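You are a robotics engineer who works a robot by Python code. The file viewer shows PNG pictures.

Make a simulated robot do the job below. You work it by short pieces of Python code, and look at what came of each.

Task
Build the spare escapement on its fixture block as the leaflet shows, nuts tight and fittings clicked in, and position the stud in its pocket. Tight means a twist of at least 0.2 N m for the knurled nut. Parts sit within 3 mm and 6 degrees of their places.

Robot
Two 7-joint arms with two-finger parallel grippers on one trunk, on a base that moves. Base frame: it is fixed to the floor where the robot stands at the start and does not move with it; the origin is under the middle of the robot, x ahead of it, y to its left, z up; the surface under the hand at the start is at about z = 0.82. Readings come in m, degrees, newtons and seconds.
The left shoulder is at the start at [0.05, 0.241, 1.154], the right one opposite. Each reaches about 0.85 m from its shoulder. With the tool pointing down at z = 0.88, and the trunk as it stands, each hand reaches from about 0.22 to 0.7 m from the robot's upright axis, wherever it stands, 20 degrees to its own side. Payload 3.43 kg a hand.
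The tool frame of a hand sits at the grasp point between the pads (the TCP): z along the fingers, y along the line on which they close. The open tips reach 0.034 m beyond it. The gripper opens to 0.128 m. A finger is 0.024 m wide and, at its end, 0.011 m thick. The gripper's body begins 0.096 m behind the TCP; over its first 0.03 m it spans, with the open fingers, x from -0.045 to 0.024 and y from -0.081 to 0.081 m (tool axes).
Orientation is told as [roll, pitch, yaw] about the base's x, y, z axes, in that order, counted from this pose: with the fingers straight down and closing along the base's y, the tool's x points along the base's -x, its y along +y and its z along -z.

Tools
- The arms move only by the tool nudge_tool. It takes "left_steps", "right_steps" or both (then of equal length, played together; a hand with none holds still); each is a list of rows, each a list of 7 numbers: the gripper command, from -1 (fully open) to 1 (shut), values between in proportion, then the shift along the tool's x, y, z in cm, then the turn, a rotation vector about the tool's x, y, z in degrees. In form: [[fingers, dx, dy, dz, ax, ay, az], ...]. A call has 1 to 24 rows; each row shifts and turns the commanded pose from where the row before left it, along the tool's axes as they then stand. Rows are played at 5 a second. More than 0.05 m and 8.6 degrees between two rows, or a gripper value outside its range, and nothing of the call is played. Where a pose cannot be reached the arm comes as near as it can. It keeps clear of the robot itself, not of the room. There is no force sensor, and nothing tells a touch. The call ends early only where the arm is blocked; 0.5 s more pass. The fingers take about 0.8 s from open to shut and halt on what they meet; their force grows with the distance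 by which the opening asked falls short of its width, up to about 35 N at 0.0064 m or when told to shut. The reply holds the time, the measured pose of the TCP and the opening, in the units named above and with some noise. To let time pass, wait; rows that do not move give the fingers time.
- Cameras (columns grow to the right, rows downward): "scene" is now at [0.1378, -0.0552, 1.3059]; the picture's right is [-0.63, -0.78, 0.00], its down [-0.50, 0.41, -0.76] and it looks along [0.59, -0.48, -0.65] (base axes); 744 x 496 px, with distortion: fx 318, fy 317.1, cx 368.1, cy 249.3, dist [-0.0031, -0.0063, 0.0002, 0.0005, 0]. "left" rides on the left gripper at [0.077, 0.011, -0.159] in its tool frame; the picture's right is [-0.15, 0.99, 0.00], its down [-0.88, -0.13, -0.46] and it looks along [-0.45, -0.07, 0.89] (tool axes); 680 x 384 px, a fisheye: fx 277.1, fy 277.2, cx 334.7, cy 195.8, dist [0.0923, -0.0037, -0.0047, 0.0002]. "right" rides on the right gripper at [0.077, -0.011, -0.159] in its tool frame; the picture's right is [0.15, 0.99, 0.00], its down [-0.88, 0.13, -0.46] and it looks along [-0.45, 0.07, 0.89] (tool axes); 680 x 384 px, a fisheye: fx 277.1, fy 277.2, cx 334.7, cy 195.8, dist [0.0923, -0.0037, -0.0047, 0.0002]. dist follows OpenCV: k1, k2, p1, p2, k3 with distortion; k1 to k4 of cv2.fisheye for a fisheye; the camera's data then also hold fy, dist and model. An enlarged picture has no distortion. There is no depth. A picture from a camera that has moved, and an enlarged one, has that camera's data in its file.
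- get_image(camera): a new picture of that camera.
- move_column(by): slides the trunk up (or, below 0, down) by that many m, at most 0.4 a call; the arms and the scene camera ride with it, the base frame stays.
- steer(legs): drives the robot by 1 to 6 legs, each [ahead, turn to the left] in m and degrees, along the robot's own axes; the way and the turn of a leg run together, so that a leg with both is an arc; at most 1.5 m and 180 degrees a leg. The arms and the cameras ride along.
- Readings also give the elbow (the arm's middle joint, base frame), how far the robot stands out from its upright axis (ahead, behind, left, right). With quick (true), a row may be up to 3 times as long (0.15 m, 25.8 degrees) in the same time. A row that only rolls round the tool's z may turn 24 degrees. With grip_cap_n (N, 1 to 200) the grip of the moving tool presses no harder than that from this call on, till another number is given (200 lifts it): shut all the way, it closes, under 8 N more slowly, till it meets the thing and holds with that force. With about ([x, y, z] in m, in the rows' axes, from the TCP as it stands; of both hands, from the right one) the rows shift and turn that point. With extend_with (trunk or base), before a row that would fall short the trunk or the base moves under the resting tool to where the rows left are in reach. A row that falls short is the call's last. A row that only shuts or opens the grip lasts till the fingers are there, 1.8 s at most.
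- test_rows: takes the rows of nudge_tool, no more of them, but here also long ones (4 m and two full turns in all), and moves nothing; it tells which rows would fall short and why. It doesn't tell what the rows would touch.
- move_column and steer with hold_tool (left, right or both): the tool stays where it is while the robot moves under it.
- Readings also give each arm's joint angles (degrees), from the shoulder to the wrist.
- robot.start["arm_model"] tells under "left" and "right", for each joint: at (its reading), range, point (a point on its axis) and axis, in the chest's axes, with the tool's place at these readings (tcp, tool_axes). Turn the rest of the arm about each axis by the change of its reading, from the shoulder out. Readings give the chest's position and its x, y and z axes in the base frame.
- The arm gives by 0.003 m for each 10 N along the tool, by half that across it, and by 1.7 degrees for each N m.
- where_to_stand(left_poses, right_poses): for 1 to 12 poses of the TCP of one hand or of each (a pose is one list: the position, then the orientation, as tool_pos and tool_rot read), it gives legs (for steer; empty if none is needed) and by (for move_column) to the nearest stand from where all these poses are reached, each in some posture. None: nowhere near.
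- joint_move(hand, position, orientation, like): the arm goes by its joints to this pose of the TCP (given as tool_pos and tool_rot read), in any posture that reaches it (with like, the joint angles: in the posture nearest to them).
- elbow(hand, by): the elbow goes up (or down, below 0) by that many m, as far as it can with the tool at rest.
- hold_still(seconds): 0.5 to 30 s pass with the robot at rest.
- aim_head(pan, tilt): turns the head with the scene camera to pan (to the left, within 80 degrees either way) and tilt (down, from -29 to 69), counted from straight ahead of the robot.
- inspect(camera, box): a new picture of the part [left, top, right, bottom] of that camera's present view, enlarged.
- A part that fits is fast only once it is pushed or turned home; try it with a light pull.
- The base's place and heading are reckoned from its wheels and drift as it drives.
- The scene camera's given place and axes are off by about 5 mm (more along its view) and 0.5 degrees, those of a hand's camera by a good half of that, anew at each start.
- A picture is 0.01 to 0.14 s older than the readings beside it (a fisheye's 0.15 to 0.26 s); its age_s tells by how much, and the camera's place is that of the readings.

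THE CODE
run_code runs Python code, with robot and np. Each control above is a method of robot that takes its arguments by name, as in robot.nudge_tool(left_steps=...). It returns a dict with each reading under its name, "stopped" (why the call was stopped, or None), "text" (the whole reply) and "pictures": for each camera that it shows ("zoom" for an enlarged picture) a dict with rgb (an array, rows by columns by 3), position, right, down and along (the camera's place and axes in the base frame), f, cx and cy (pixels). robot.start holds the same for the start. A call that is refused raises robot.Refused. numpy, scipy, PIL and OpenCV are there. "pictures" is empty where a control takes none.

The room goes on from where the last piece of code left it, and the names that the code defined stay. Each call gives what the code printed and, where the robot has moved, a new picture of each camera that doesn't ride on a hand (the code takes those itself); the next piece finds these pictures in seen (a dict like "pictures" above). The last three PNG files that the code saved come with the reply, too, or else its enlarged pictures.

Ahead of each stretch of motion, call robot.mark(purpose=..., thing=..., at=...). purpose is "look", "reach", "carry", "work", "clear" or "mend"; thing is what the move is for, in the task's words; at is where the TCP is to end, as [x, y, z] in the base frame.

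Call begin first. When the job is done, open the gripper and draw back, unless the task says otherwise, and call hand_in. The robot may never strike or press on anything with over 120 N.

Request:
begin()

```text
The code runs in /workdir/runs/start0.
time_s: 0.0
left_tool_pos: [0.3045, -0.0151, 1.2111]
left_tool_rot: [0.0, 0.0, 0.1]
left_grip_width: 0.1282
left_joint angles: [124.6, 7.7, -72.2, 88.3, -54.1, 109.9, -87.2]
left_elbow: [0.3034, 0.2612, 1.3339]
right_tool_pos: [0.3468, -0.3706, 1.2003]
right_tool_rot: [0.1, 0.1, 0.0]
right_grip_width: 0.1282
right_joint angles: [-6.8, 124.8, 35.2, 98.1, -50.0, 106.8, -152.5]
right_elbow: [0.0925, -0.4881, 1.3378]
trunk travel left (down, up): [-0.325, 0.076]
robot x, y, heading: [0.0006, -0.0013, 0.0]
stands out: [0.393, 0.28, 0.325, 0.562]
chest position: [0.0002, 0.0005, 1.1527]
chest axes: [[1.0, 0.0, 0.0], [0.0, 1.0, 0.0], [0.0, 0.0, 1.0]]
head pan, tilt: [-39.2, 40.4]
at 0 s; pictures: scene
```

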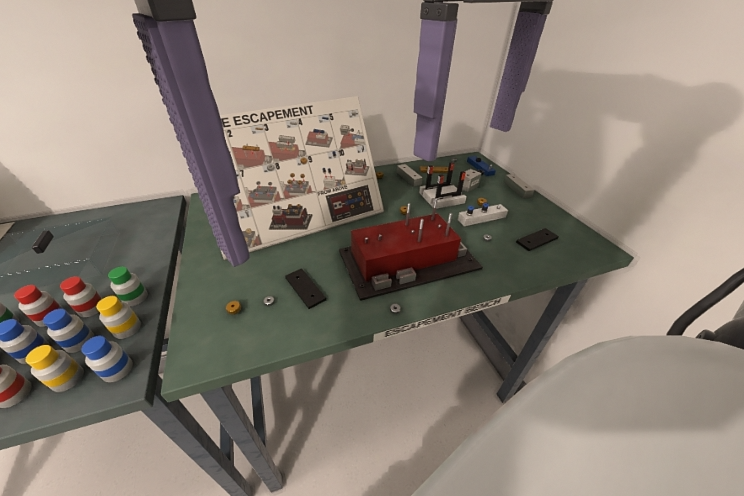

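```python
import json
print({k:(v if k not in('pictures',) else None) for k,v in robot.start.items()})
r=robot.inspect(camera='scene',box=[210,85,400,260])
print(r['text'])
print({k:v for k,v in r['pictures']['zoom'].items() if k!='rgb'}, r['pictures']['zoom']['rgb'].shape)
r=robot.inspect(camera='scene',box=[330,180,500,310])
r=robot.inspect(camera='scene',box=[380,140,560,260])
```

```text
{'stopped': None, 'text': 'time_s: 0.0\nleft_tool_pos: [0.3045, -0.0151, 1.2111]\nleft_tool_rot: [0.0, 0.0, 0.1]\nleft_grip_width: 0.1282\nleft_joint angles: [124.6, 7.7, -72.2, 88.3, -54.1, 109.9, -87.2]\nleft_elbow: [0.3034, 0.2612, 1.3339]\nright_tool_pos: [0.3468, -0.3706, 1.2003]\nright_tool_rot: [0.1, 0.1, 0.0]\nright_grip_width: 0.1282\nright_joint angles: [-6.8, 124.8, 35.2, 98.1, -50.0, 106.8, -152.5]\nright_elbow: [0.0925, -0.4881, 1.3378]\ntrunk travel left (down, up): [-0.325, 0.076]\nrobot x, y, heading: [0.0006, -0.0013, 0.0]\nstands out: [0.393, 0.28, 0.325, 0.562]\nchest position: [0.0002, 0.0005, 1.1527]\nchest axes: [[1.0, 0.0, 0.0], [0.0, 1.0, 0.0], [0.0, 0.0, 1.0]]\nhead pan, tilt: [-39.2, 40.4]', 'time_s': 0.0, 'left_tool_pos': [0.3045, -0.0151, 1.2111], 'left_tool_rot': [0.0, 0.0, 0.1], 'left_grip_width': 0.1282, 'left_joint angles': [124.6, 7.7, -72.2, 88.3, -54.1, 109.9, -87.2], 'left_elbow': [0.3034, 0.2612, 1.3339], 'right_tool_pos': [0.3468, -0.3706, 1.2003], 'right_tool_rot': [0.1, 0.1, 0.0], 'right_grip_width': 0.1282, 'right_joint angles': [-6.8, 124.8, 35.2, 98.1, -50.0, 106.8, -152.5], 'right_elbow': [0.0925, -0.4881, 1.3378], 'trunk travel left (down, up)': [-0.325, 0.076], 'robot x, y, heading': [0.0006, -0.0013, 0.0], 'stands out': [0.393, 0.28, 0.325, 0.562], 'chest position': [0.0002, 0.0005, 1.1527], 'chest axes': [[1.0, 0.0, 0.0], [0.0, 1.0, 0.0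], [0.0, 0.0, 1.0]], 'head pan, tilt': [-39.2, 40.4], 'pictures': None, 'arm_model': {'left': {'at': [124.55, 7.7, -72.17, 88.28, -54.05, 109.86, -87.24], 'range': [[-66.0, 170.0], [-23.0, 147.0], [-147.0, 147.0], [2.0, 144.0], [-164.0, 164.0], [-115.0, 115.0], [-172.0, 172.0]], 'point': [[0.05, 0.1768, 0.0], [0.05, 0.2412, 0.0], [0.1259, 0.2536, 0.0523], [0.3016, 0.2638, 0.1807], [0.3138, 0.1769, 0.2245], [0.3048, -0.0146, 0.2941], [0.3048, -0.0147, 0.2391]], 'axis': [[0.0, -1.0, 0.0], [-0.5671, 0.0, 0.8236], [-0.8162, -0.1339, -0.562], [0.5737, -0.3034, -0.7608], [0.044, 0.939, -0.3412], [0.9989, -0.0467, 0.0002], [-0.0002, 0.0016, 1.0]], 'slides': [False, False, False, False, False, False, False], 'tcp': [0.3048, -0.015, 0.0581], 'tool_axes': [[-1.0, -0.0015, -0.0002], [-0.0015, 1.0, -0.0016], [0.0002, -0.0016, -1.0]]}, 'right': {'at': [-6.77, 124.84, 35.2, 98.14, -49.99, 106.81, -152.47], 'range': [[-66.0, 170.0], [-23.0, 147.0], [-147.0, 147.0], [2.0, 144.0], [-164.0, 164.0], [-115.0, 115.0], [-172.0, 172.0]], 'point': [[0.05, -0.1767, 0.0], [0.05, -0.2411, 0.0], [0.0563, -0.3175, 0.0528], [0.0882, -0.489, 0.1833], [0.1735, -0.4619, 0.2234], [0.3467, -0.3716, 0.2824], [0.3467, -0.3716, 0.2274]], 'axis': [[0.0, -1.0, 0.0], [-0.993, 0.0, 0.1178], [0.0673, -0.8207, 0.5673], [-0.4933, 0.4668, 0.7339], [0.849, 0.4422, 0.2894], [-0.4623, 0.8867, 0.0012], [-0.0004, 0.0011, -1.0]], 'slides': [False, False, False, False, False, False, False], 'tcp': [0.3466, -0.3714, 0.0464], 'tool_axes': [[-1.0, 0.0, 0.0004], [0.0, 1.0, 0.0011], [-0.0004, 0.0011, -1.0]]}}}
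2.84 times; it has an f, cx and cy of its own
{'position': array([ 0.1378, -0.0552,  1.3059]), 'right': array([-0.6316, -0.7753,  0.    ]), 'down': array([-0.5025,  0.4093, -0.7616]), 'along': array([ 0.5905, -0.481 , -0.6481]), 'f': 902.7, 'cx': 552.0, 'cy': 469.7, 'age_s': 0.116} (500, 744, 3)
at 0 s; pictures: 002_zoom.png, 003_zoom.png, 004_zoom.png
```

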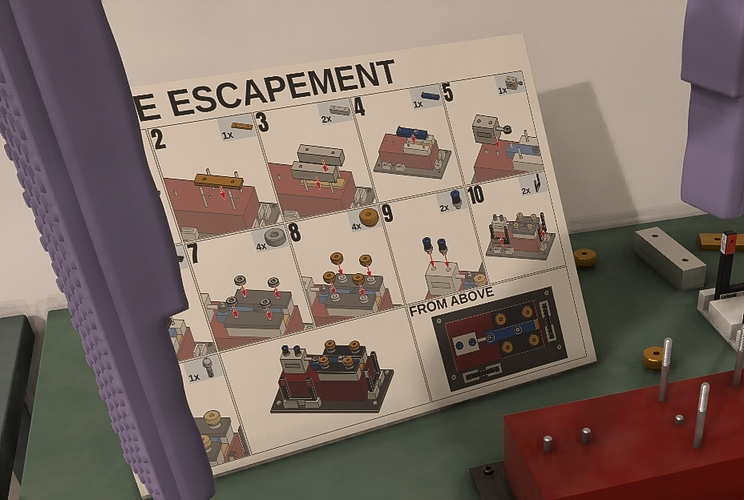

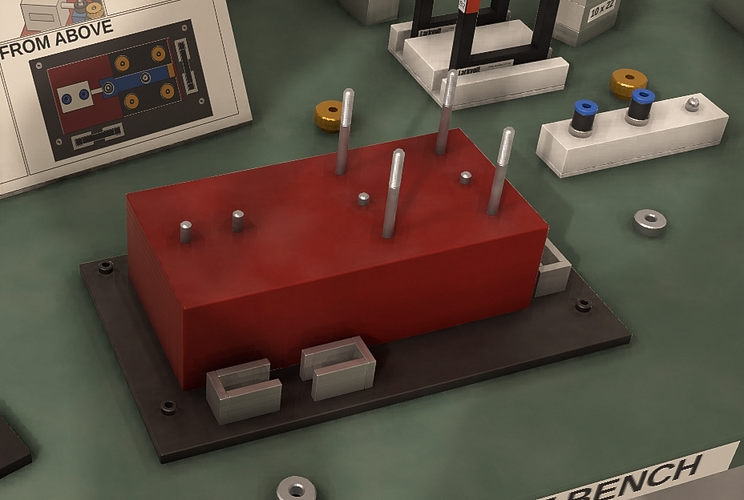

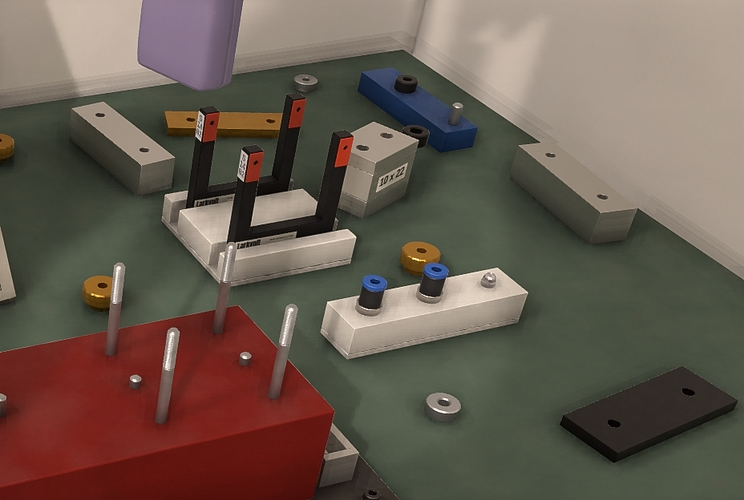

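```python
from PIL import Image
def save(p,name):
    Image.fromarray(p['rgb']).save(name)
L=robot.get_image(camera='left')['pictures']['left']
R=robot.get_image(camera='right')['pictures']['right']
print({k:v for k,v in L.items() if k!='rgb'})
print({k:v for k,v in R.items() if k!='rgb'})
save(L,'L.png'); save(R,'R.png')
```

```text
{'position': array([ 0.228 , -0.0026,  1.371 ]), 'right': array([ 0.1444,  0.9895, -0.0031]), 'down': array([ 0.8802, -0.127 ,  0.4574]), 'along': array([ 0.4522, -0.0688, -0.8892]), 'f': 277.1, 'cx': 334.7, 'cy': 195.8, 'fy': 277.2, 'dist': array([ 0.0923, -0.0037, -0.0047,  0.0002]), 'model': 'fisheye', 'age_s': 0.196}
{'position': array([ 0.2696, -0.383 ,  1.359 ]), 'right': array([-1.481e-01,  9.889e-01,  3.000e-04]), 'down': array([0.8803, 0.1317, 0.4557]), 'along': array([ 0.4506,  0.0678, -0.8901]), 'f': 277.1, 'cx': 334.7, 'cy': 195.8, 'fy': 277.2, 'dist': array([ 0.0923, -0.0037, -0.0047,  0.0002]), 'model': 'fisheye', 'age_s': 0.229}
at 0 s; pictures: L.png, R.png
```

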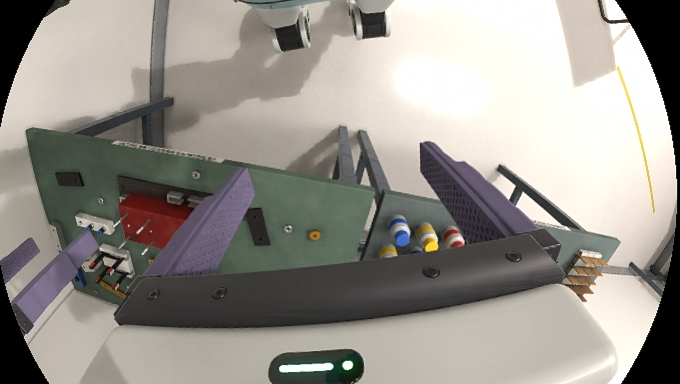

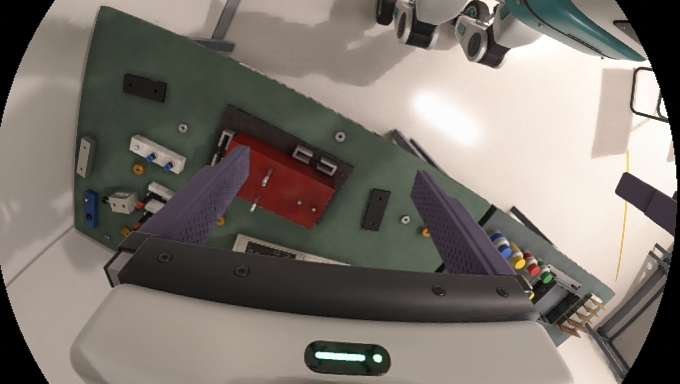

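```python
def zoom(cam,box,name=None):
    p=robot.inspect(camera=cam,box=list(map(int,box)))['pictures']['zoom']
    if name: save(p,name)
    return p
z=zoom('scene',[225,110,305,170],'a.png')
z=zoom('scene',[295,100,375,160],'b.png')
z=zoom('scene',[235,155,315,215],'c.png')
```

```text
at 0 s; pictures: a.png, b.png, c.png
```

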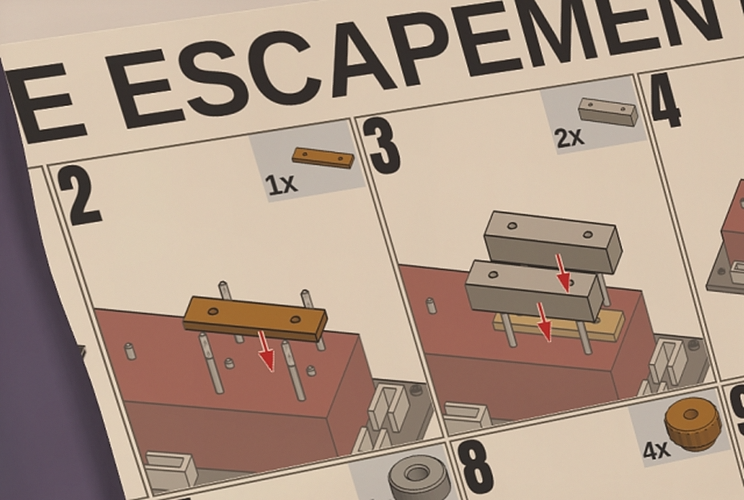

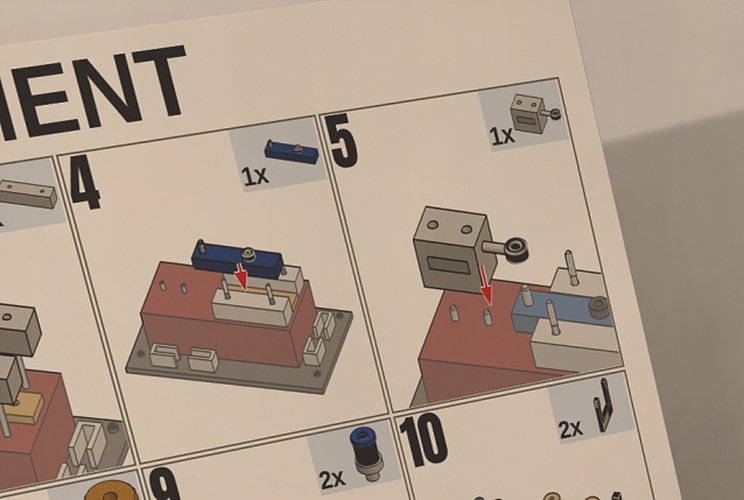

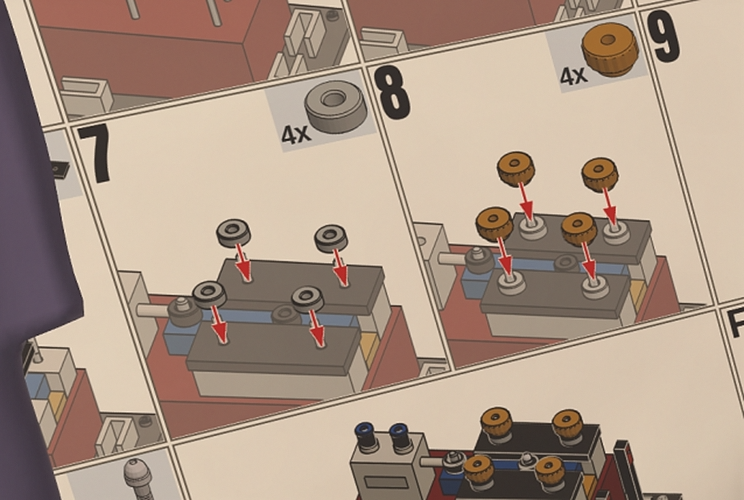

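```python
z=zoom('scene',[302,140,382,200],'a.png')
z=zoom('scene',[310,175,390,235],'b.png')
z=zoom('scene',[240,190,325,250],'c.png')
```

```text
at 0 s; pictures: a.png, b.png, c.png
```

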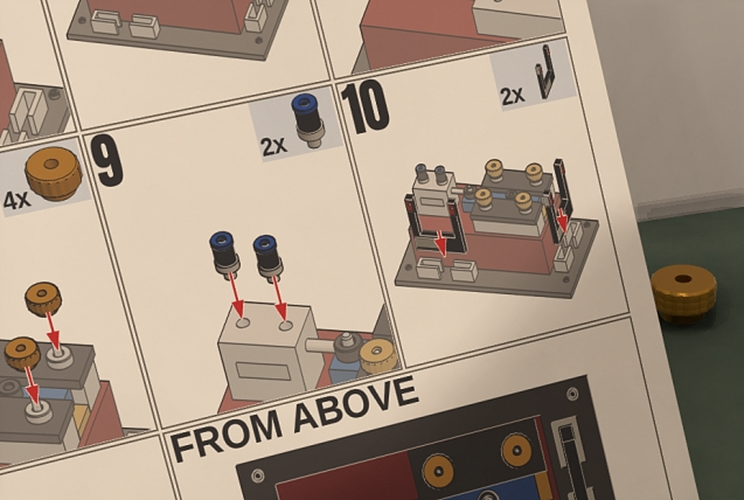

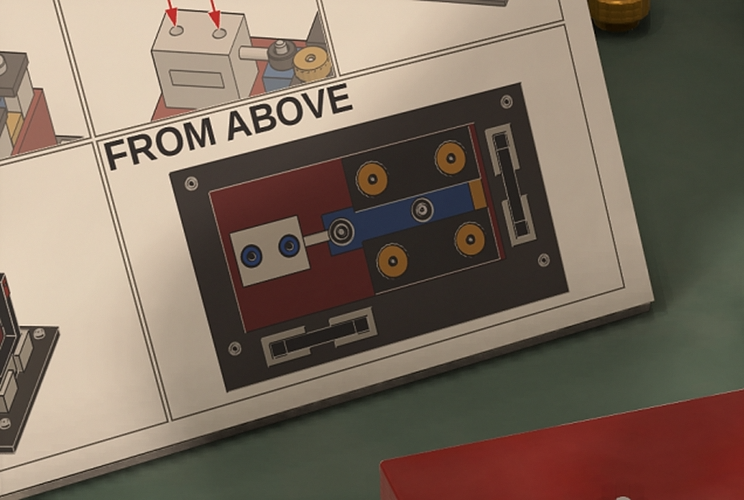

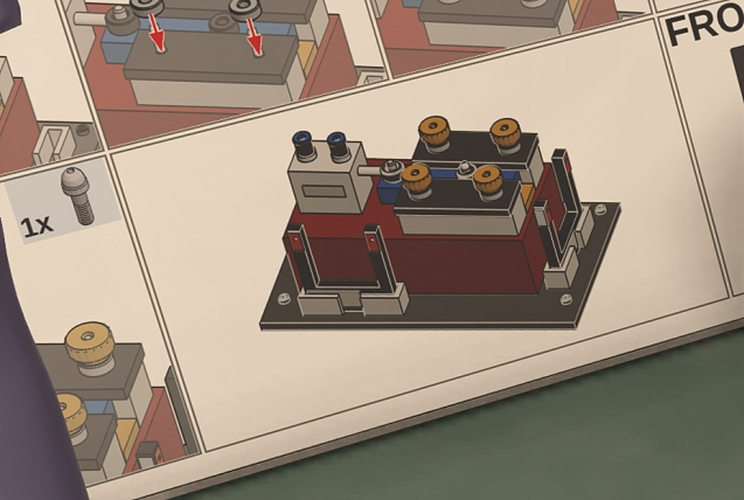

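```python
import time, cv2
np.set_printoptions(precision=4,suppress=True,linewidth=160)
def ray(p,uv):
    uv=np.array(uv,float).reshape(-1,1,2)
    K=np.array([[p['f'],0,p['cx']],[0,p.get('fy',p['f']),p['cy']],[0,0,1.]])
    if p.get('model')=='fisheye':
        n=cv2.fisheye.undistortPoints(uv,K,np.array(p['dist'],float).reshape(4,1)).reshape(-1,2)
    elif 'dist' in p:
        n=cv2.undistortPoints(uv,K,np.array(p['dist'],float)).reshape(-1,2)
    else:
        n=(uv.reshape(-1,2)-[p['cx'],p['cy']])/p['f']
    d=n[:,:1]*p['right']+n[:,1:]*p['down']+p['along']
    return d/np.linalg.norm(d,axis=1,keepdims=True)
def onz(p,uv,z):
    d=ray(p,uv); o=np.array(p['position'])
    t=(z-o[2])/d[:,2]
    P=o+d*t[:,None]
    return P[0] if np.array(uv).ndim==1 else P
def proj(p,P):
    P0=np.array(P,float); Q=P0.reshape(-1,3)-p['position']
    c=np.stack([Q@p['right'],Q@p['down'],Q@p['along']],1)
    K=np.array([[p['f'],0,p['cx']],[0,p.get('fy',p['f']),p['cy']],[0,0,1.]])
    if p.get('model')=='fisheye':
        r=np.hypot(c[:,0],c[:,1]); th=np.arctan2(r,c[:,2]); k=p['dist']
        td=th*(1+k[0]*th**2+k[1]*th**4+k[2]*th**6+k[3]*th**8)
        s=td/np.maximum(r,1e-12)
        uv=np.stack([c[:,0]*s*K[0,0]+K[0,2],c[:,1]*s*K[1,1]+K[1,2]],1)
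    elif 'dist' in p:
        uv=cv2.projectPoints(c,np.zeros(3),np.zeros(3),K,np.array(p['dist'],float))[0].reshape(-1,2)
    else:
        uv=c[:,:2]/c[:,2:]*p['f']+[p['cx'],p['cy']]
    return uv[0] if P0.ndim==1 else uv
def tri(obs):
    A=np.zeros((3,3)); b=np.zeros(3); L=[]
    for p,uv in obs:
        d=ray(p,uv)[0]; M=np.eye(3)-np.outer(d,d); A+=M; b+=M@p['position']; L.append((M,p['position']))
    X=np.linalg.solve(A,b)
    return X,[round(float(np.linalg.norm(M@(X-o)))*1000,2) for M,o in L]
S=robot.get_image(camera='scene')['pictures']['scene']
S0,L0,R0=S,L,R
print({k:v for k,v in S.items() if k!='rgb'})
pts={'bench FL':(162,397),'bench FR':(633,258),'bench BL':(191,196),'bench BR':(480,151),'nutL':(235,306),'washL':(269,300),'plateL':(305,288),'washF':(395,308),'base FL':(362,298),'base FR':(482,267),'base BL':(341,250),'plateR':(537,238),'washR':(487,238),'railR':(520,186),'blue':(481,166),'washB':(455,160),'brass':(433,170),'railL':(410,176),'nutB':(379,175),'nutM':(405,210),'nutR':(482,202),'rack':(483,217),'cyl':(470,185),'forks':(443,200),'leafR':(383,212),'leafL':(250,250)}
for k,v in pts.items(): print(k,onz(S,v,0.82))
print(tri([(S,(235,305)),(L,(315,235)),(R,(426,232))]))
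print(tri([(S,(395,307)),(L,(196,175)),(R,(340,136))]))
print(tri([(S,(487,237)),(L,(100,201)),(R,(183,128))]))
```

```text
{'position': array([ 0.1378, -0.0552,  1.3059]), 'right': array([-0.6316, -0.7753,  0.    ]), 'down': array([-0.5025,  0.4093, -0.7616]), 'along': array([ 0.5905, -0.481 , -0.6481]), 'f': 318.0, 'cx': 368.1, 'cy': 249.3, 'fy': 317.1, 'dist': array([-0.0031, -0.0063,  0.0002,  0.0005,  0.    ]), 'model': 'radial', 'age_s': 0.116}
bench FL [0.5088 0.0492 0.82  ]
bench FR [ 0.173  -0.8674  0.82  ]
bench BL [ 1.0988 -0.1646  0.82  ]
bench BR [ 0.7562 -1.0947  0.82  ]
nutL [ 0.6119 -0.1065  0.82  ]
washL [ 0.5841 -0.1648  0.82  ]
plateL [ 0.567  -0.2369  0.82  ]
washF [ 0.4113 -0.3451  0.82  ]
base FL [ 0.4715 -0.3113  0.82  ]
base FR [ 0.3744 -0.5729  0.82  ]
base BL [ 0.6188 -0.3648  0.82  ]
plateR [ 0.3513 -0.7655  0.82  ]
washR [ 0.4291 -0.6699  0.82  ]
railR [ 0.519  -0.9698  0.82  ]
blue [ 0.6784 -0.9925  0.82  ]
washB [ 0.7649 -0.9611  0.82  ]
brass [ 0.7615 -0.8427  0.82  ]
railL [ 0.7796 -0.7529  0.82  ]
nutB [ 0.8483 -0.6796  0.82  ]
nutM [ 0.6463 -0.6008  0.82  ]
nutR [ 0.5372 -0.8006  0.82  ]
rack [ 0.49  -0.739  0.82 ]
cyl [ 0.6202 -0.855   0.82  ]
forks [ 0.6147 -0.7224  0.82  ]
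leafR [ 0.6772 -0.5472  0.82  ]
leafL [ 0.7542 -0.1987  0.82  ]
(array([ 0.6077, -0.108 ,  0.8221]), [3.4, 1.57, 2.09])
(array([ 0.4105, -0.35  ,  0.8202]), [4.16, 2.38, 2.03])
(array([ 0.4308, -0.68  ,  0.8221]), [6.16, 5.54, 0.7])
at 0 s; pictures: none, as the robot has not moved
```

```python
a=zoom('left',[200,0,440,160],'a.png')
b=zoom('right',[360,0,680,200],'b.png')
c=zoom('scene',[380,200,744,496],'c.png')
```

```text
at 0 s; pictures: a.png, b.png, c.png
```

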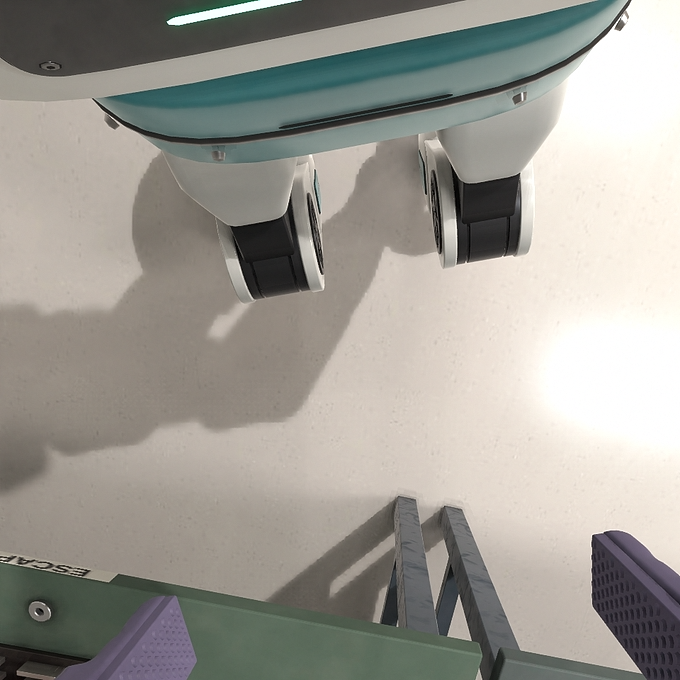

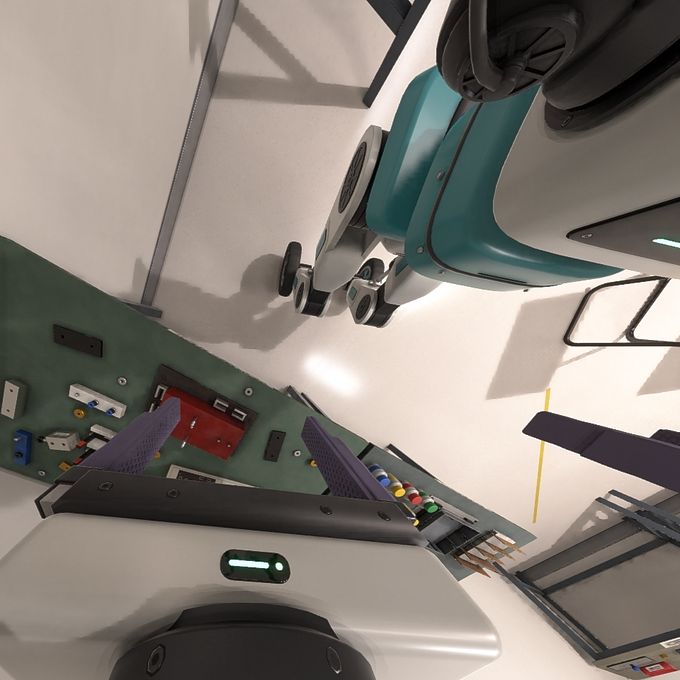

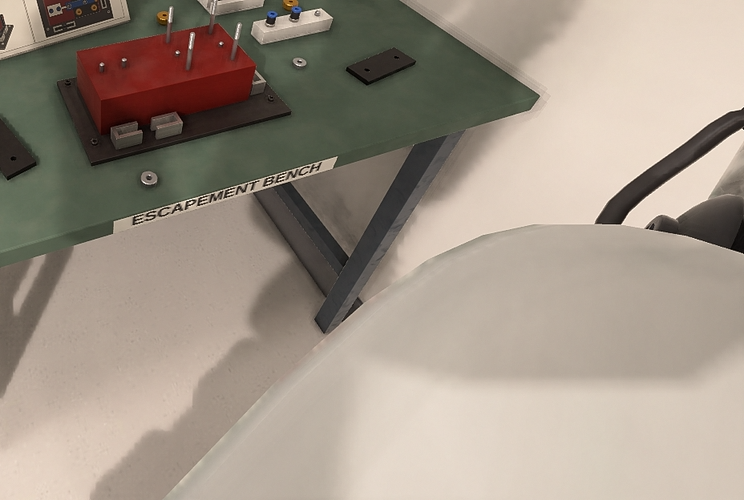

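```python
print('skirt',onz(b,[(238,2),(200,150),(155,305)],0.0))
print('skirt top',onz(b,[(224,2),(184,150),(140,305)],0.08))
print('leg',onz(b,[(160,315)],0.0), onz(c,[(325,334)],0.0), onz(a,[(407,497),(452,507)],0.0))
print('knee R',tri([(a,(280,297)),(b,(310,316))]))
print('knee L',tri([(a,(490,262)),(b,(375,326))]))
print('pelvis screw',tri([(a,(220,156)),(b,(419,250))]))
print('pelvis screw',tri([(a,(112,123)),(b,(440,176))]))
print('FR corner',tri([(S,(633,258)),(R,(104,6)),(L,(26,128))]))
print('BR corner',tri([(S,(480,151)),(R,(73,228))]))
d=zoom('right',[40,120,200,280],'a.png')
e=zoom('right',[170,80,370,260],'b.png')
f=zoom('scene',[440,100,640,280],'c.png')
```

```text
skirt [[-0.7689 -0.561   0.    ]
 [-0.4    -0.6787  0.    ]
 [ 0.2128 -0.9018  0.    ]]
skirt top [[-0.7008 -0.5973  0.08  ]
 [-0.3508 -0.7263  0.08  ]
 [ 0.2279 -0.9502  0.08  ]]
leg [[ 0.2581 -0.8758  0.    ]] [[ 0.2385 -0.8406  0.    ]] [[ 0.5438 -0.0091  0.    ]
 [ 0.5783  0.0824  0.    ]]
knee R (array([ 0.1746, -0.1335,  0.4271]), [2.57, 2.57])
knee L (array([0.1732, 0.1311, 0.4372]), [0.1, 0.1])
pelvis screw (array([ 0.1086, -0.0926,  0.8847]), [12.9, 12.9])
pelvis screw (array([ 0.0804, -0.1427,  0.9502]), [34.76, 34.76])
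FR corner (array([ 0.1713, -0.8888,  0.8129]), [5.49, 2.42, 7.0])
BR corner (array([ 0.8012, -1.1675,  0.7861]), [1.55, 1.55])
at 0 s; pictures: a.png, b.png, c.png
```

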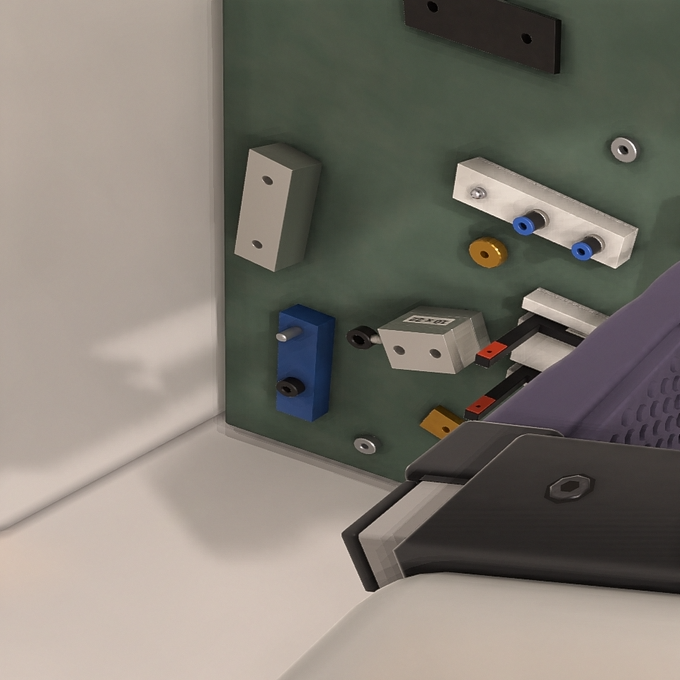

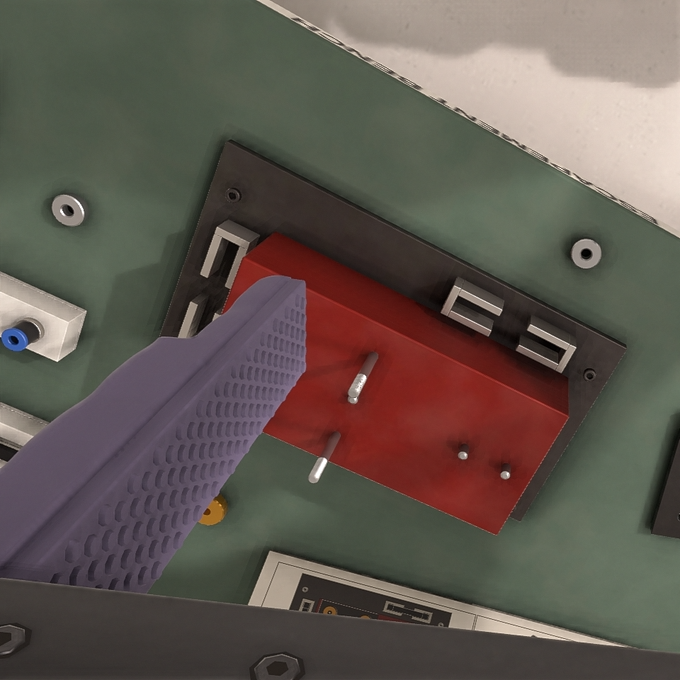

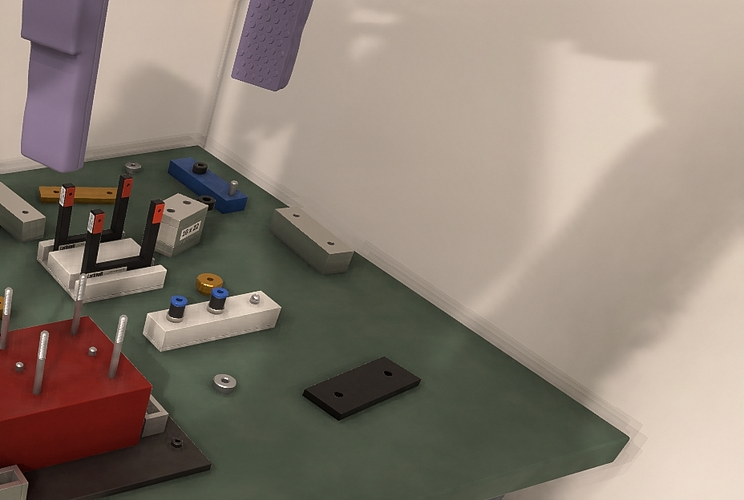

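```python
from scipy.spatial.transform import Rotation as Rot
from scipy.optimize import least_squares
R0m=np.diag([-1.,1,-1])
def rpy2R(rpy): return Rot.from_euler('xyz',rpy,degrees=True).as_matrix()@R0m
def R2rpy(Rm): return Rot.from_matrix(Rm@R0m.T).as_euler('xyz',degrees=True)
AM=robot.start['arm_model']
def fk(hand,q):
    m=AM[hand]; Rm=np.eye(3); t=np.zeros(3); pts=[]
    for i in range(7):
        p=np.array(m['point'][i]); ax=np.array(m['axis'][i]); ax=ax/np.linalg.norm(ax)
        pts.append(Rm@p+t)
        Ri=Rot.from_rotvec(ax*np.radians(q[i]-m['at'][i])).as_matrix()
        t=Rm@(p-Ri@p)+t; Rm=Rm@Ri
    return Rm@np.array(m['tcp'])+t, Rm@np.array(m['tool_axes']).T, np.array(pts)
for h in('left','right'):
    p,Rm,pts=fk(h,robot.start[h+'_joint angles']); print(p,R2rpy(Rm)); print(pts)
    p,Rm,pts=fk(h,[0]*7); print('zero',p,Rm); print(pts)
r=robot.test_rows(right_steps=[[-1,0,20,0,0,0,0],[-1,-15,0,15,0,0,0]])
print(r)
r=robot.where_to_stand(right_poses=[[0.76,-0.96,0.86,0,-25,-20],[0.5,-0.5,0.95,0,0,-20]])
print(r)
```

```text
[ 0.305  -0.0148  0.0581] [-0.0182 -0.1124  0.1446]
[[ 0.05    0.1768  0.    ]
 [ 0.05    0.2412  0.    ]
 [ 0.1259  0.2536  0.0524]
 [ 0.3014  0.2638  0.1809]
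 [ 0.3136  0.1769  0.2247]
 [ 0.3046 -0.0147  0.2941]
 [ 0.3047 -0.0147  0.2391]]
zero [ 0.0498  0.241  -0.8459] [[-1.     -0.     -0.0001]
 [-0.      1.     -0.0002]
 [ 0.0001 -0.0002 -1.    ]]
[[ 0.05    0.1768  0.    ]
 [ 0.05    0.2412  0.    ]
 [ 0.05    0.2411 -0.093 ]
 [ 0.07    0.2411 -0.3099]
 [ 0.0499  0.2411 -0.4059]
 [ 0.0499  0.2411 -0.6099]
 [ 0.0499  0.2411 -0.6649]]
[ 0.3468 -0.3716  0.0463] [ 0.1186  0.0209 -0.007 ]
[[ 0.05   -0.1767  0.    ]
 [ 0.05   -0.2411  0.    ]
 [ 0.0563 -0.3175  0.0527]
 [ 0.0883 -0.4891  0.1831]
 [ 0.1736 -0.4621  0.2232]
 [ 0.3469 -0.372   0.2823]
 [ 0.3469 -0.3719  0.2273]]
zero [ 0.05   -0.2411 -0.8461] [[-1.      0.      0.0001]
 [ 0.      1.      0.    ]
 [-0.0001  0.     -1.    ]]
[[ 0.05   -0.1767  0.    ]
 [ 0.05   -0.2411  0.    ]
 [ 0.05   -0.2411 -0.0931]
 [ 0.07   -0.2411 -0.31  ]
 [ 0.05   -0.2411 -0.406 ]
 [ 0.05   -0.2411 -0.6101]
 [ 0.05   -0.2411 -0.6651]]
{'stopped': None, 'text': 'every row is in reach', 'every row is in reach': '', 'pictures': {}}
{'stopped': None, 'text': 'legs: [[0.0, -81.9], [0.5303, 0.0], [0.0, 111.9]]\nby: -0.1', 'legs': [[0.0, -81.9], [0.5303, 0.0], [0.0, 111.9]], 'by': -0.1, 'pictures': {}}
at 0 s; pictures: scene
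```

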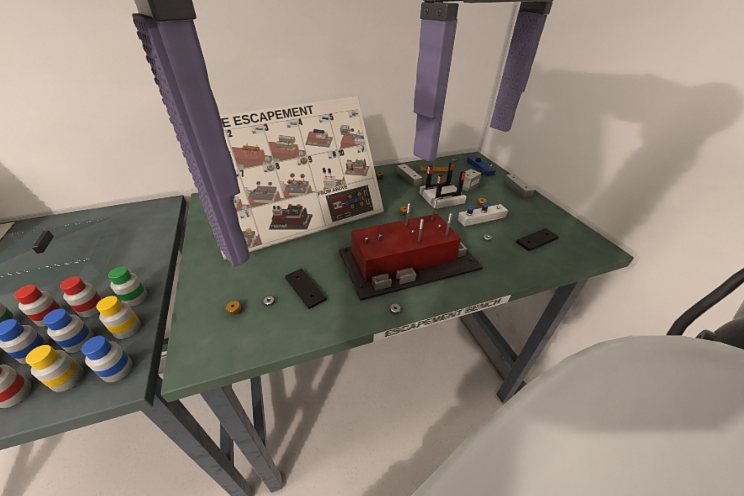

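```python
r1=zoom('right',[60,130,160,250],'a.png')
s1=zoom('scene',[390,145,500,215],'b.png')
s2=zoom('scene',[455,150,565,255],'c.png')
print(r1['f'],s1['f'],s2['f'])
```

```text
1042.5 2147.9 1506.6
at 0 s; pictures: a.png, b.png, c.png
```

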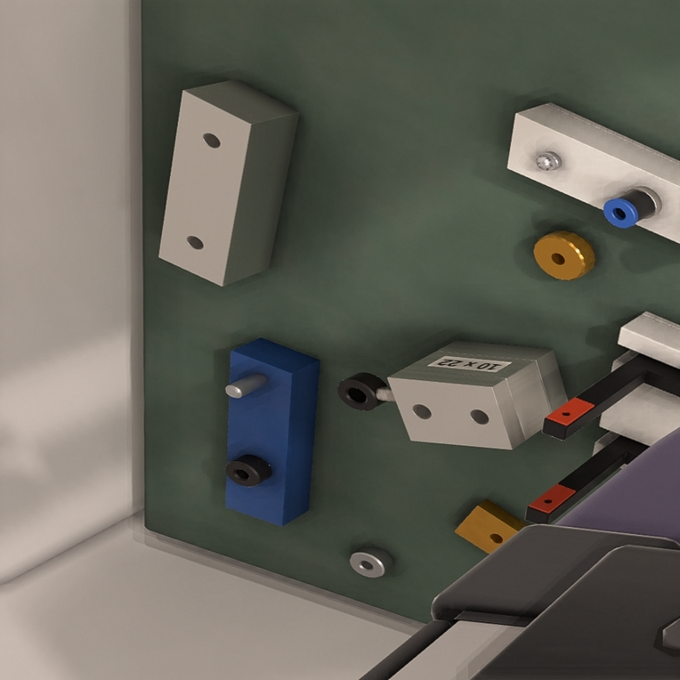

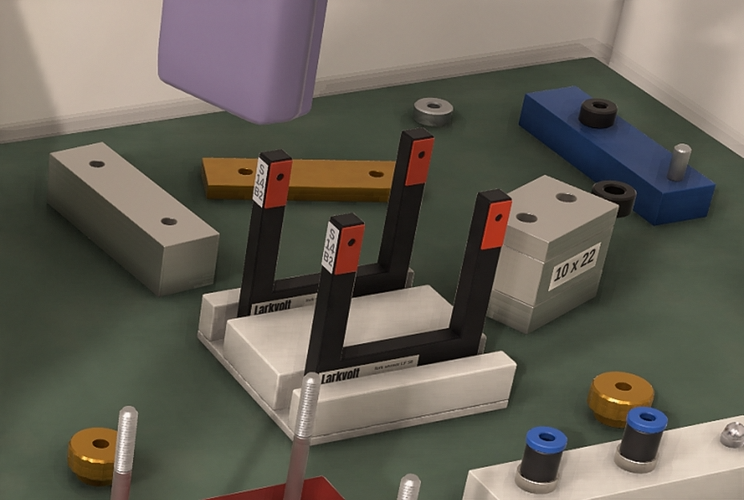

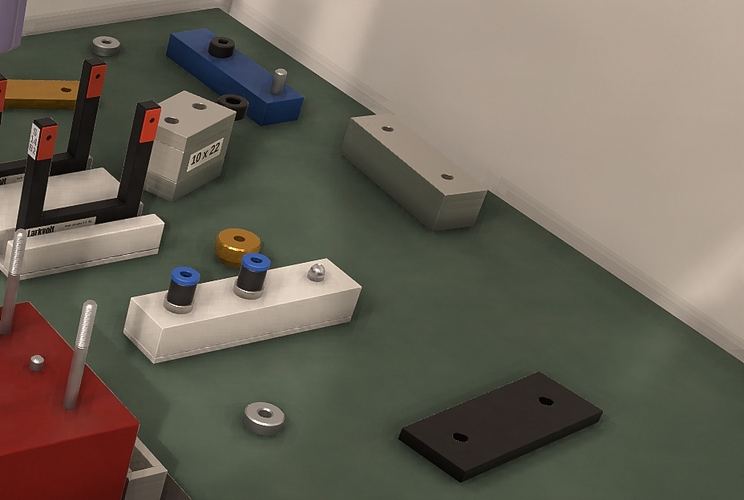

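```python
BU=np.array([np.cos(np.radians(-20.1)),np.sin(np.radians(-20.1))]); BV=np.array([-BU[1],BU[0]]); BO=np.array([0.341,-0.409])
def bench(P):
    P=np.array(P); d=P[...,:2]-BO
    return np.stack([d@BU,d@BV],-1)
def boxfit(obs,z0=0.82,init=None):
    # obs: (pic,(sx,sy,sz),uv): sx,sy in +-1, sz 0/1
    P=np.array([onz(p,uv,z0+0.01) for p,s,uv in obs]); c=P.mean(0)
    best=None
    for yaw in range(0,360,45):
        def f(x):
            Rm=Rot.from_euler('z',x[2]).as_matrix()
            return np.concatenate([proj(p,np.array([x[0],x[1],z0])+Rm@np.array([s[0]*x[3]/2,s[1]*x[4]/2,s[2]*x[5]]))-uv for p,s,uv in obs])
        r=least_squares(f,[c[0],c[1],np.radians(yaw),.08,.03,.02],bounds=([-9,-9,-9,0,0,0],[9,9,9,1,1,1]))
        if best is None or r.cost<best.cost: best=r
    x=best.x
    return dict(c=x[:2],b=bench(x[:2]),yaw=round((np.degrees(x[2])+180)%360-180,1),LWH=x[3:]*1000,rms=round(float(np.sqrt(np.mean(best.fun**2))),2))
print('railR',boxfit([(r1,(-1,-1,1),(183,90)),(r1,(-1,1,1),(251,124)),(r1,(1,1,1),(221,286)),(r1,(1,-1,1),(159,257)),(r1,(-1,-1,0),(232,80)),(r1,(-1,1,0),(299,114)),(r1,(1,1,0),(269,271))]))
print('blue',boxfit([(r1,(-1,-1,1),(230,350)),(r1,(-1,1,1),(291,371)),(r1,(1,1,1),(282,525)),(r1,(1,-1,1),(226,508)),(r1,(-1,-1,0),(261,338)),(r1,(-1,1,0),(320,360)),(r1,(1,1,0),(309,512))]))
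print('blue s',boxfit([(s1,(-1,-1,1),(715,183)),(s1,(-1,1,1),(661,193)),(s1,(1,1,1),(525,93)),(s1,(1,-1,1),(574,85)),(s1,(-1,-1,0),(707,216)),(s1,(-1,1,0),(654,225)),(s1,(1,1,0),(520,124))]))
print('railL',boxfit([(s1,(-1,-1,1),(219,234)),(s1,(-1,1,1),(162,247)),(s1,(1,1,1),(50,153)),(s1,(1,-1,1),(103,142)),(s1,(-1,-1,0),(213,283)),(s1,(-1,1,0),(157,296)),(s1,(1,1,0),(47,197))]))
print('plateR',boxfit([(s2,(-1,-1,1),(464,469)),(s2,(-1,1,1),(402,428)),(s2,(1,1,1),(539,372)),(s2,(1,-1,1),(603,411)),(s2,(-1,-1,0),(462,481)),(s2,(-1,1,0),(399,439))]))
print('cyl',boxfit([(r1,(-1,-1,1),(388,376)),(r1,(-1,1,1),(411,441)),(r1,(1,1,1),(511,449)),(r1,(1,-1,1),(492,386)),(r1,(-1,-1,0),(453,342)),(r1,(1,-1,0),(553,350))][::1]))
P=onz(s1,[(203,158),(208,171),(245,171),(376,174)],0.828); print('brass',bench(P),np.linalg.norm(P[2]-P[3]),np.linalg.norm(P[0]-P[1]), np.degrees(np.arctan2(*(P[3]-P[2])[1::-1])))
print('edge',bench(onz(r1,[(143,10),(145,528),(425,622)],0.82)))
print('edge s',bench(onz(s1,[(0,143),(594,57),(744,158)],0.82)))
```

```text
railR {'c': array([ 0.5203, -0.9662]), 'b': array([ 0.3599, -0.4616]), 'yaw': np.float64(-25.7), 'LWH': array([104.6109,  30.1205,  24.619 ]), 'rms': 0.87}
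blue {'c': array([ 0.6796, -0.9995]), 'b': array([ 0.5209, -0.4382]), 'yaw': np.float64(-19.8), 'LWH': array([119.8388,  30.2563,  17.0292]), 'rms': 0.93}
blue s {'c': array([ 0.6718, -0.9784]), 'b': array([ 0.5063, -0.4211]), 'yaw': np.float64(-20.1), 'LWH': array([117.4733,  29.6148,  16.7206]), 'rms': 0.64}
railL {'c': array([ 0.7709, -0.7391]), 'b': array([ 0.5171, -0.1622]), 'yaw': np.float64(-14.6), 'LWH': array([104.9488,  29.5108,  24.0354]), 'rms': 0.6}
plateR {'c': array([ 0.3469, -0.7574]), 'b': array([ 0.1252, -0.3251]), 'yaw': np.float64(-101.1), 'LWH': array([101.4873,  38.598 ,   6.8275]), 'rms': 0.93}
cyl {'c': array([ 0.6151, -0.8547]), 'b': array([ 0.4105, -0.3244]), 'yaw': np.float64(92.8), 'LWH': array([53.8099,  0.    , 48.0037]), 'rms': 22.06}
brass [[ 0.568  -0.2259]
 [ 0.5543 -0.2219]
 [ 0.5484 -0.239 ]
 [ 0.5245 -0.2981]] 0.06376653529428102 0.014232411110515483 -132.0802025241206
edge [[ 0.2896 -0.5114]
 [ 0.6444 -0.5123]
 [ 0.6422 -0.35  ]]
edge s [[ 0.632  -0.1437]
 [ 0.6243 -0.4912]
 [ 0.4936 -0.4918]]
at 0 s; pictures: none, as the robot has not moved
```

```python
for pa in [(112,123),(220,156),(520,97),(622,20)]:
    for pb in [(440,176),(419,250),(525,290),(583,281)]:
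        X,e_=tri([(a,pa),(b,pb)])
        if e_[0]<15: print(pa,pb,X,e_)
a2=zoom('left',[170,0,500,90],'a.png')
b2=zoom('right',[400,0,680,110],'b.png')
```

```text
(112, 123) (419, 250) [ 0.1155 -0.1302  0.9456] [1.94, 1.94]
(112, 123) (583, 281) [ 0.1717 -0.075   1.1257] [9.42, 9.42]
(220, 156) (419, 250) [ 0.1086 -0.0926  0.8847] [12.9, 12.9]
(220, 156) (525, 290) [ 0.1686 -0.0567  1.0642] [7.55, 7.55]
(220, 156) (583, 281) [ 0.1717 -0.05    1.1048] [1.98, 1.98]
(520, 97) (525, 290) [0.1345 0.08   0.9392] [2.3, 2.3]
(520, 97) (583, 281) [0.145  0.0647 1.0164] [4.26, 4.26]
(622, 20) (525, 290) [0.1052 0.1501 0.8778] [11.78, 11.78]
(622, 20) (583, 281) [0.1221 0.1204 0.9745] [2.54, 2.54]
at 0 s; pictures: a.png, b.png
```

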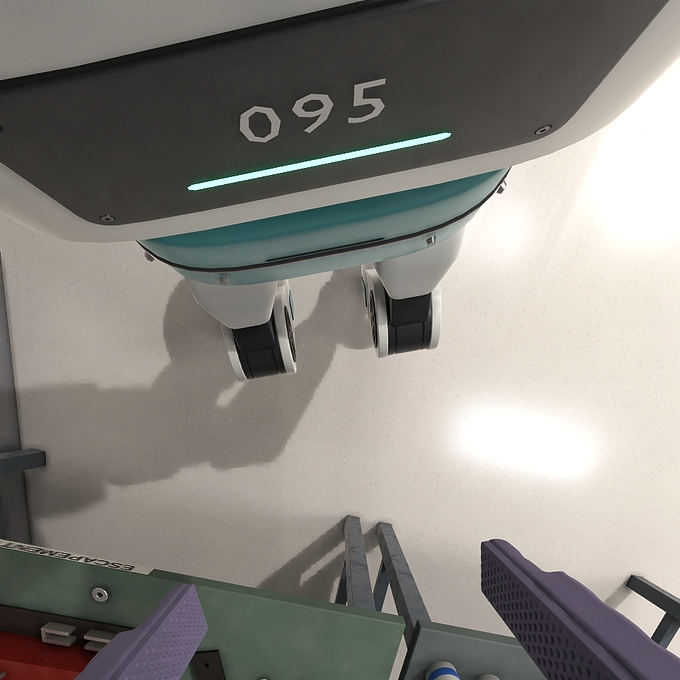

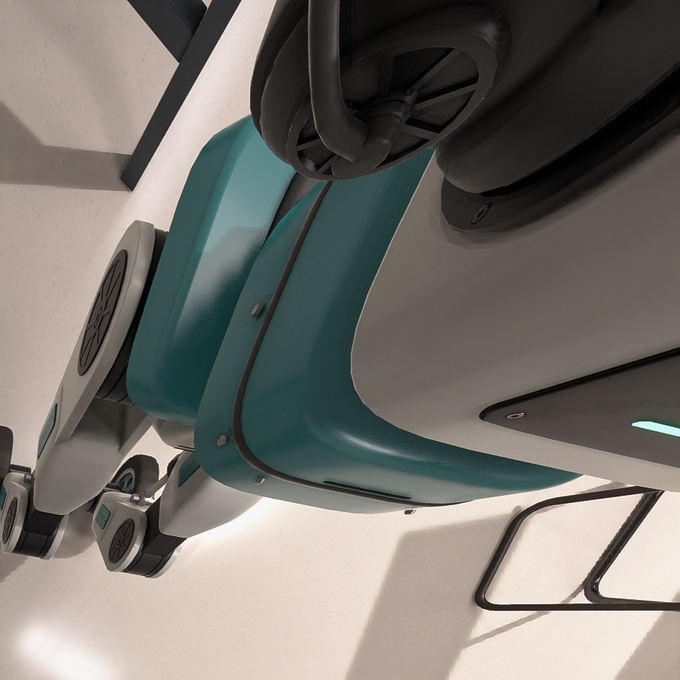

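```python
for i in range(4):
    r=robot.get_image(camera='right'); p=r['pictures']['right']
    print(r['text'][:200].replace('\n','|'), p['position'],p['along'],p['age_s'])
print(onz(b2,[(135,405),(130,350),(200,420)],0.75), onz(b2,[(135,405),(130,350),(200,420)],0.85))
lf=zoom('scene',[190,80,400,270],'a.png')
```

```text
taken [ 0.2696 -0.383   1.359 ] [ 0.4506  0.0678 -0.8901] 0.229
taken [ 0.2696 -0.383   1.359 ] [ 0.4506  0.0678 -0.8901] 0.229
taken [ 0.2696 -0.383   1.359 ] [ 0.4506  0.0678 -0.8901] 0.229
taken [ 0.2696 -0.383   1.359 ] [ 0.4506  0.0678 -0.8901] 0.229
[[ 0.0293 -0.1352  0.75  ]
 [-0.0159 -0.162   0.75  ]
 [ 0.0304 -0.047   0.75  ]] [[ 0.0688 -0.1758  0.85  ]
 [ 0.031  -0.1982  0.85  ]
 [ 0.0697 -0.1021  0.85  ]]
at 0 s; pictures: a.png
```

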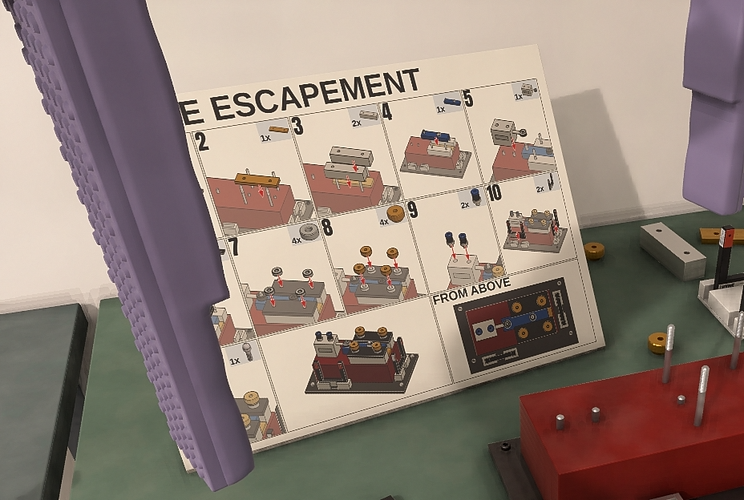

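```python
B1=onz(lf,(606,347),0.826); B0=onz(lf,(186,472),0.826)
print(bench(B1),bench(B0),np.linalg.norm(B1-B0))
e1=(B1-B0)/np.linalg.norm(B1-B0)
d=ray(lf,(537,44))[0]; o=lf['position']; t=((B1-o)@e1)/(d@e1); T=o+d*t
print('top',T,bench(T),np.linalg.norm(T-B1))
LO={h:np.array(AM[h]['range'])[:,0] for h in AM}; HI={h:np.array(AM[h]['range'])[:,1] for h in AM}
def ik(hand,p,Rm,q0,wq=0.002,fix=None):
    q0=np.clip(np.array(q0,float),LO[hand]+.1,HI[hand]-.1)
    def f(q):
        pp,RR,pts=fk(hand,q)
        r=[(pp-p)*10,Rot.from_matrix(RR@Rm.T).as_rotvec()*2,wq*np.radians(q-q0)]
        if fix is not None: r.append([0.5*np.radians(q[fix[0]]-fix[1])])
        return np.concatenate(r)
    r=least_squares(f,q0,bounds=(LO[hand],HI[hand]),xtol=1e-8)
    return r.x, np.linalg.norm(r.fun[:6])
def toolR(yaw,tilt=0,side=0):
    # yaw about vertical; tilt>0: fingers point away (toward tool -x); side>0: fingers point to the left (tool +y)
    return Rot.from_euler('z',yaw,degrees=True).as_matrix()@Rot.from_euler('y',-tilt,degrees=True).as_matrix()@Rot.from_euler('x',side,degrees=True).as_matrix()@R0m
def evalstand(u,v,hd,zc=1.153):
    Rb=Rot.from_euler('z',hd,degrees=True).as_matrix(); o=np.array([u,v,zc])
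    for nm,tip,yaw,tilt,side in [('brass',(.54,-.275,.821),-22,18,0),('railL',(.523,-.168,.825),5,15,0),('railR',(.36,-.458,.825),-96,15,0),('blue',(.465,-.43,.822),0,15,-7),('cyl',(.41,-.325,.84),30,0,0),('plateR',(.128,-.33,.821),9,0,0),('washB',(.59,-.37,.821),0,22,0),('nutB',(.57,-.08,.821),40,20,0),('washR',(.172,-.215,.821),20,0,0),('fix',(.18,-.05,.90),0,0,0),('fixT',(.18,-.05,.90),0,18,0)]:
        Rm=toolR(yaw,tilt,side); tcp=np.array(tip)-0.034*Rm[:,2]
        out=[]
        for q3 in (0,30,60,90,120,140):
            best=None
            for q0 in ([40,10,q3,60,0,-80,0],[90,10,q3,60,-80,80,-90],[90,10,q3,60,80,-80,90]):
                q,e_=ik('right',Rb.T@(tcp-o),Rb.T@Rm,q0,fix=(2,q3))
                if best is None or e_<best[1]: best=(q,e_)
            q,e_=best
            el=Rb@fk('right',q)[2][3]+o
            out.append('%3d:v%.2f z%.2f'%(q[2],el[1],el[2]) if e_<2e-3 else '%3d:   --      '%q3)
        w=tcp-0.236*Rm[:,2]; sh=Rb@np.array([.05,-.241,0])+o
        print('%7s %.3f'%(nm,np.linalg.norm(w-sh)),' | '.join(out))
evalstand(-.2,-.09,20)
```

```text
[ 0.3559 -0.0143] [0.2941 0.3967] 0.415614801782331
top [ 0.8168 -0.5747  1.0835] [0.5037 0.0079] 0.2977534067882106
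  brass 0.541   0:v-0.30 z0.98 |  29:v-0.21 z0.99 |  59:v-0.15 z1.04 |  89:v-0.13 z1.11 | 119:v-0.15 z1.18 | 139:v-0.18 z1.22
  railL 0.543   0:v-0.25 z0.98 |  29:v-0.17 z1.00 |  59:v-0.12 z1.05 |  90:   --       | 119:v-0.11 z1.18 | 139:v-0.14 z1.22
  railR 0.452   0:   --       |  30:   --       |  59:v-0.19 z0.99 |  89:v-0.14 z1.10 | 119:v-0.17 z1.22 | 139:v-0.24 z1.29
   blue 0.482   0:v-0.46 z0.97 |  29:v-0.32 z0.93 |  59:v-0.21 z0.99 |  89:v-0.17 z1.10 | 119:v-0.19 z1.21 | 139:v-0.26 z1.27
    cyl 0.483   0:   --       |  30:   --       |  59:v-0.16 z1.03 |  89:v-0.13 z1.12 | 119:v-0.15 z1.22 | 139:v-0.20 z1.28
 plateR 0.210   0:   --       |  30:   --       |  60:   --       |  90:   --       | 120:   --       | 140:   --      
  washB 0.570   0:v-0.37 z1.01 |  29:v-0.30 z1.01 |  59:v-0.25 z1.04 |  89:v-0.23 z1.10 | 119:v-0.24 z1.17 | 139:v-0.27 z1.20
   nutB 0.597   0:v-0.22 z1.05 |  29:v-0.19 z1.06 |  59:v-0.16 z1.08 |  89:v-0.15 z1.11 | 119:v-0.16 z1.14 | 139:v-0.17 z1.16
  washR 0.264   0:   --       |  30:   --       |  60:   --       |  90:   --       | 120:   --       | 140:   --      
    fix 0.354   0:   --       |  30:   --       |  60:   --       |  90:   --       | 120:   --       | 140:   --      
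   fixT 0.300   0:   --       |  30:   --       |  60:   --       |  90:   --       | 120:   --       | 140:   --
at 0 s; pictures: none, as the robot has not moved
```

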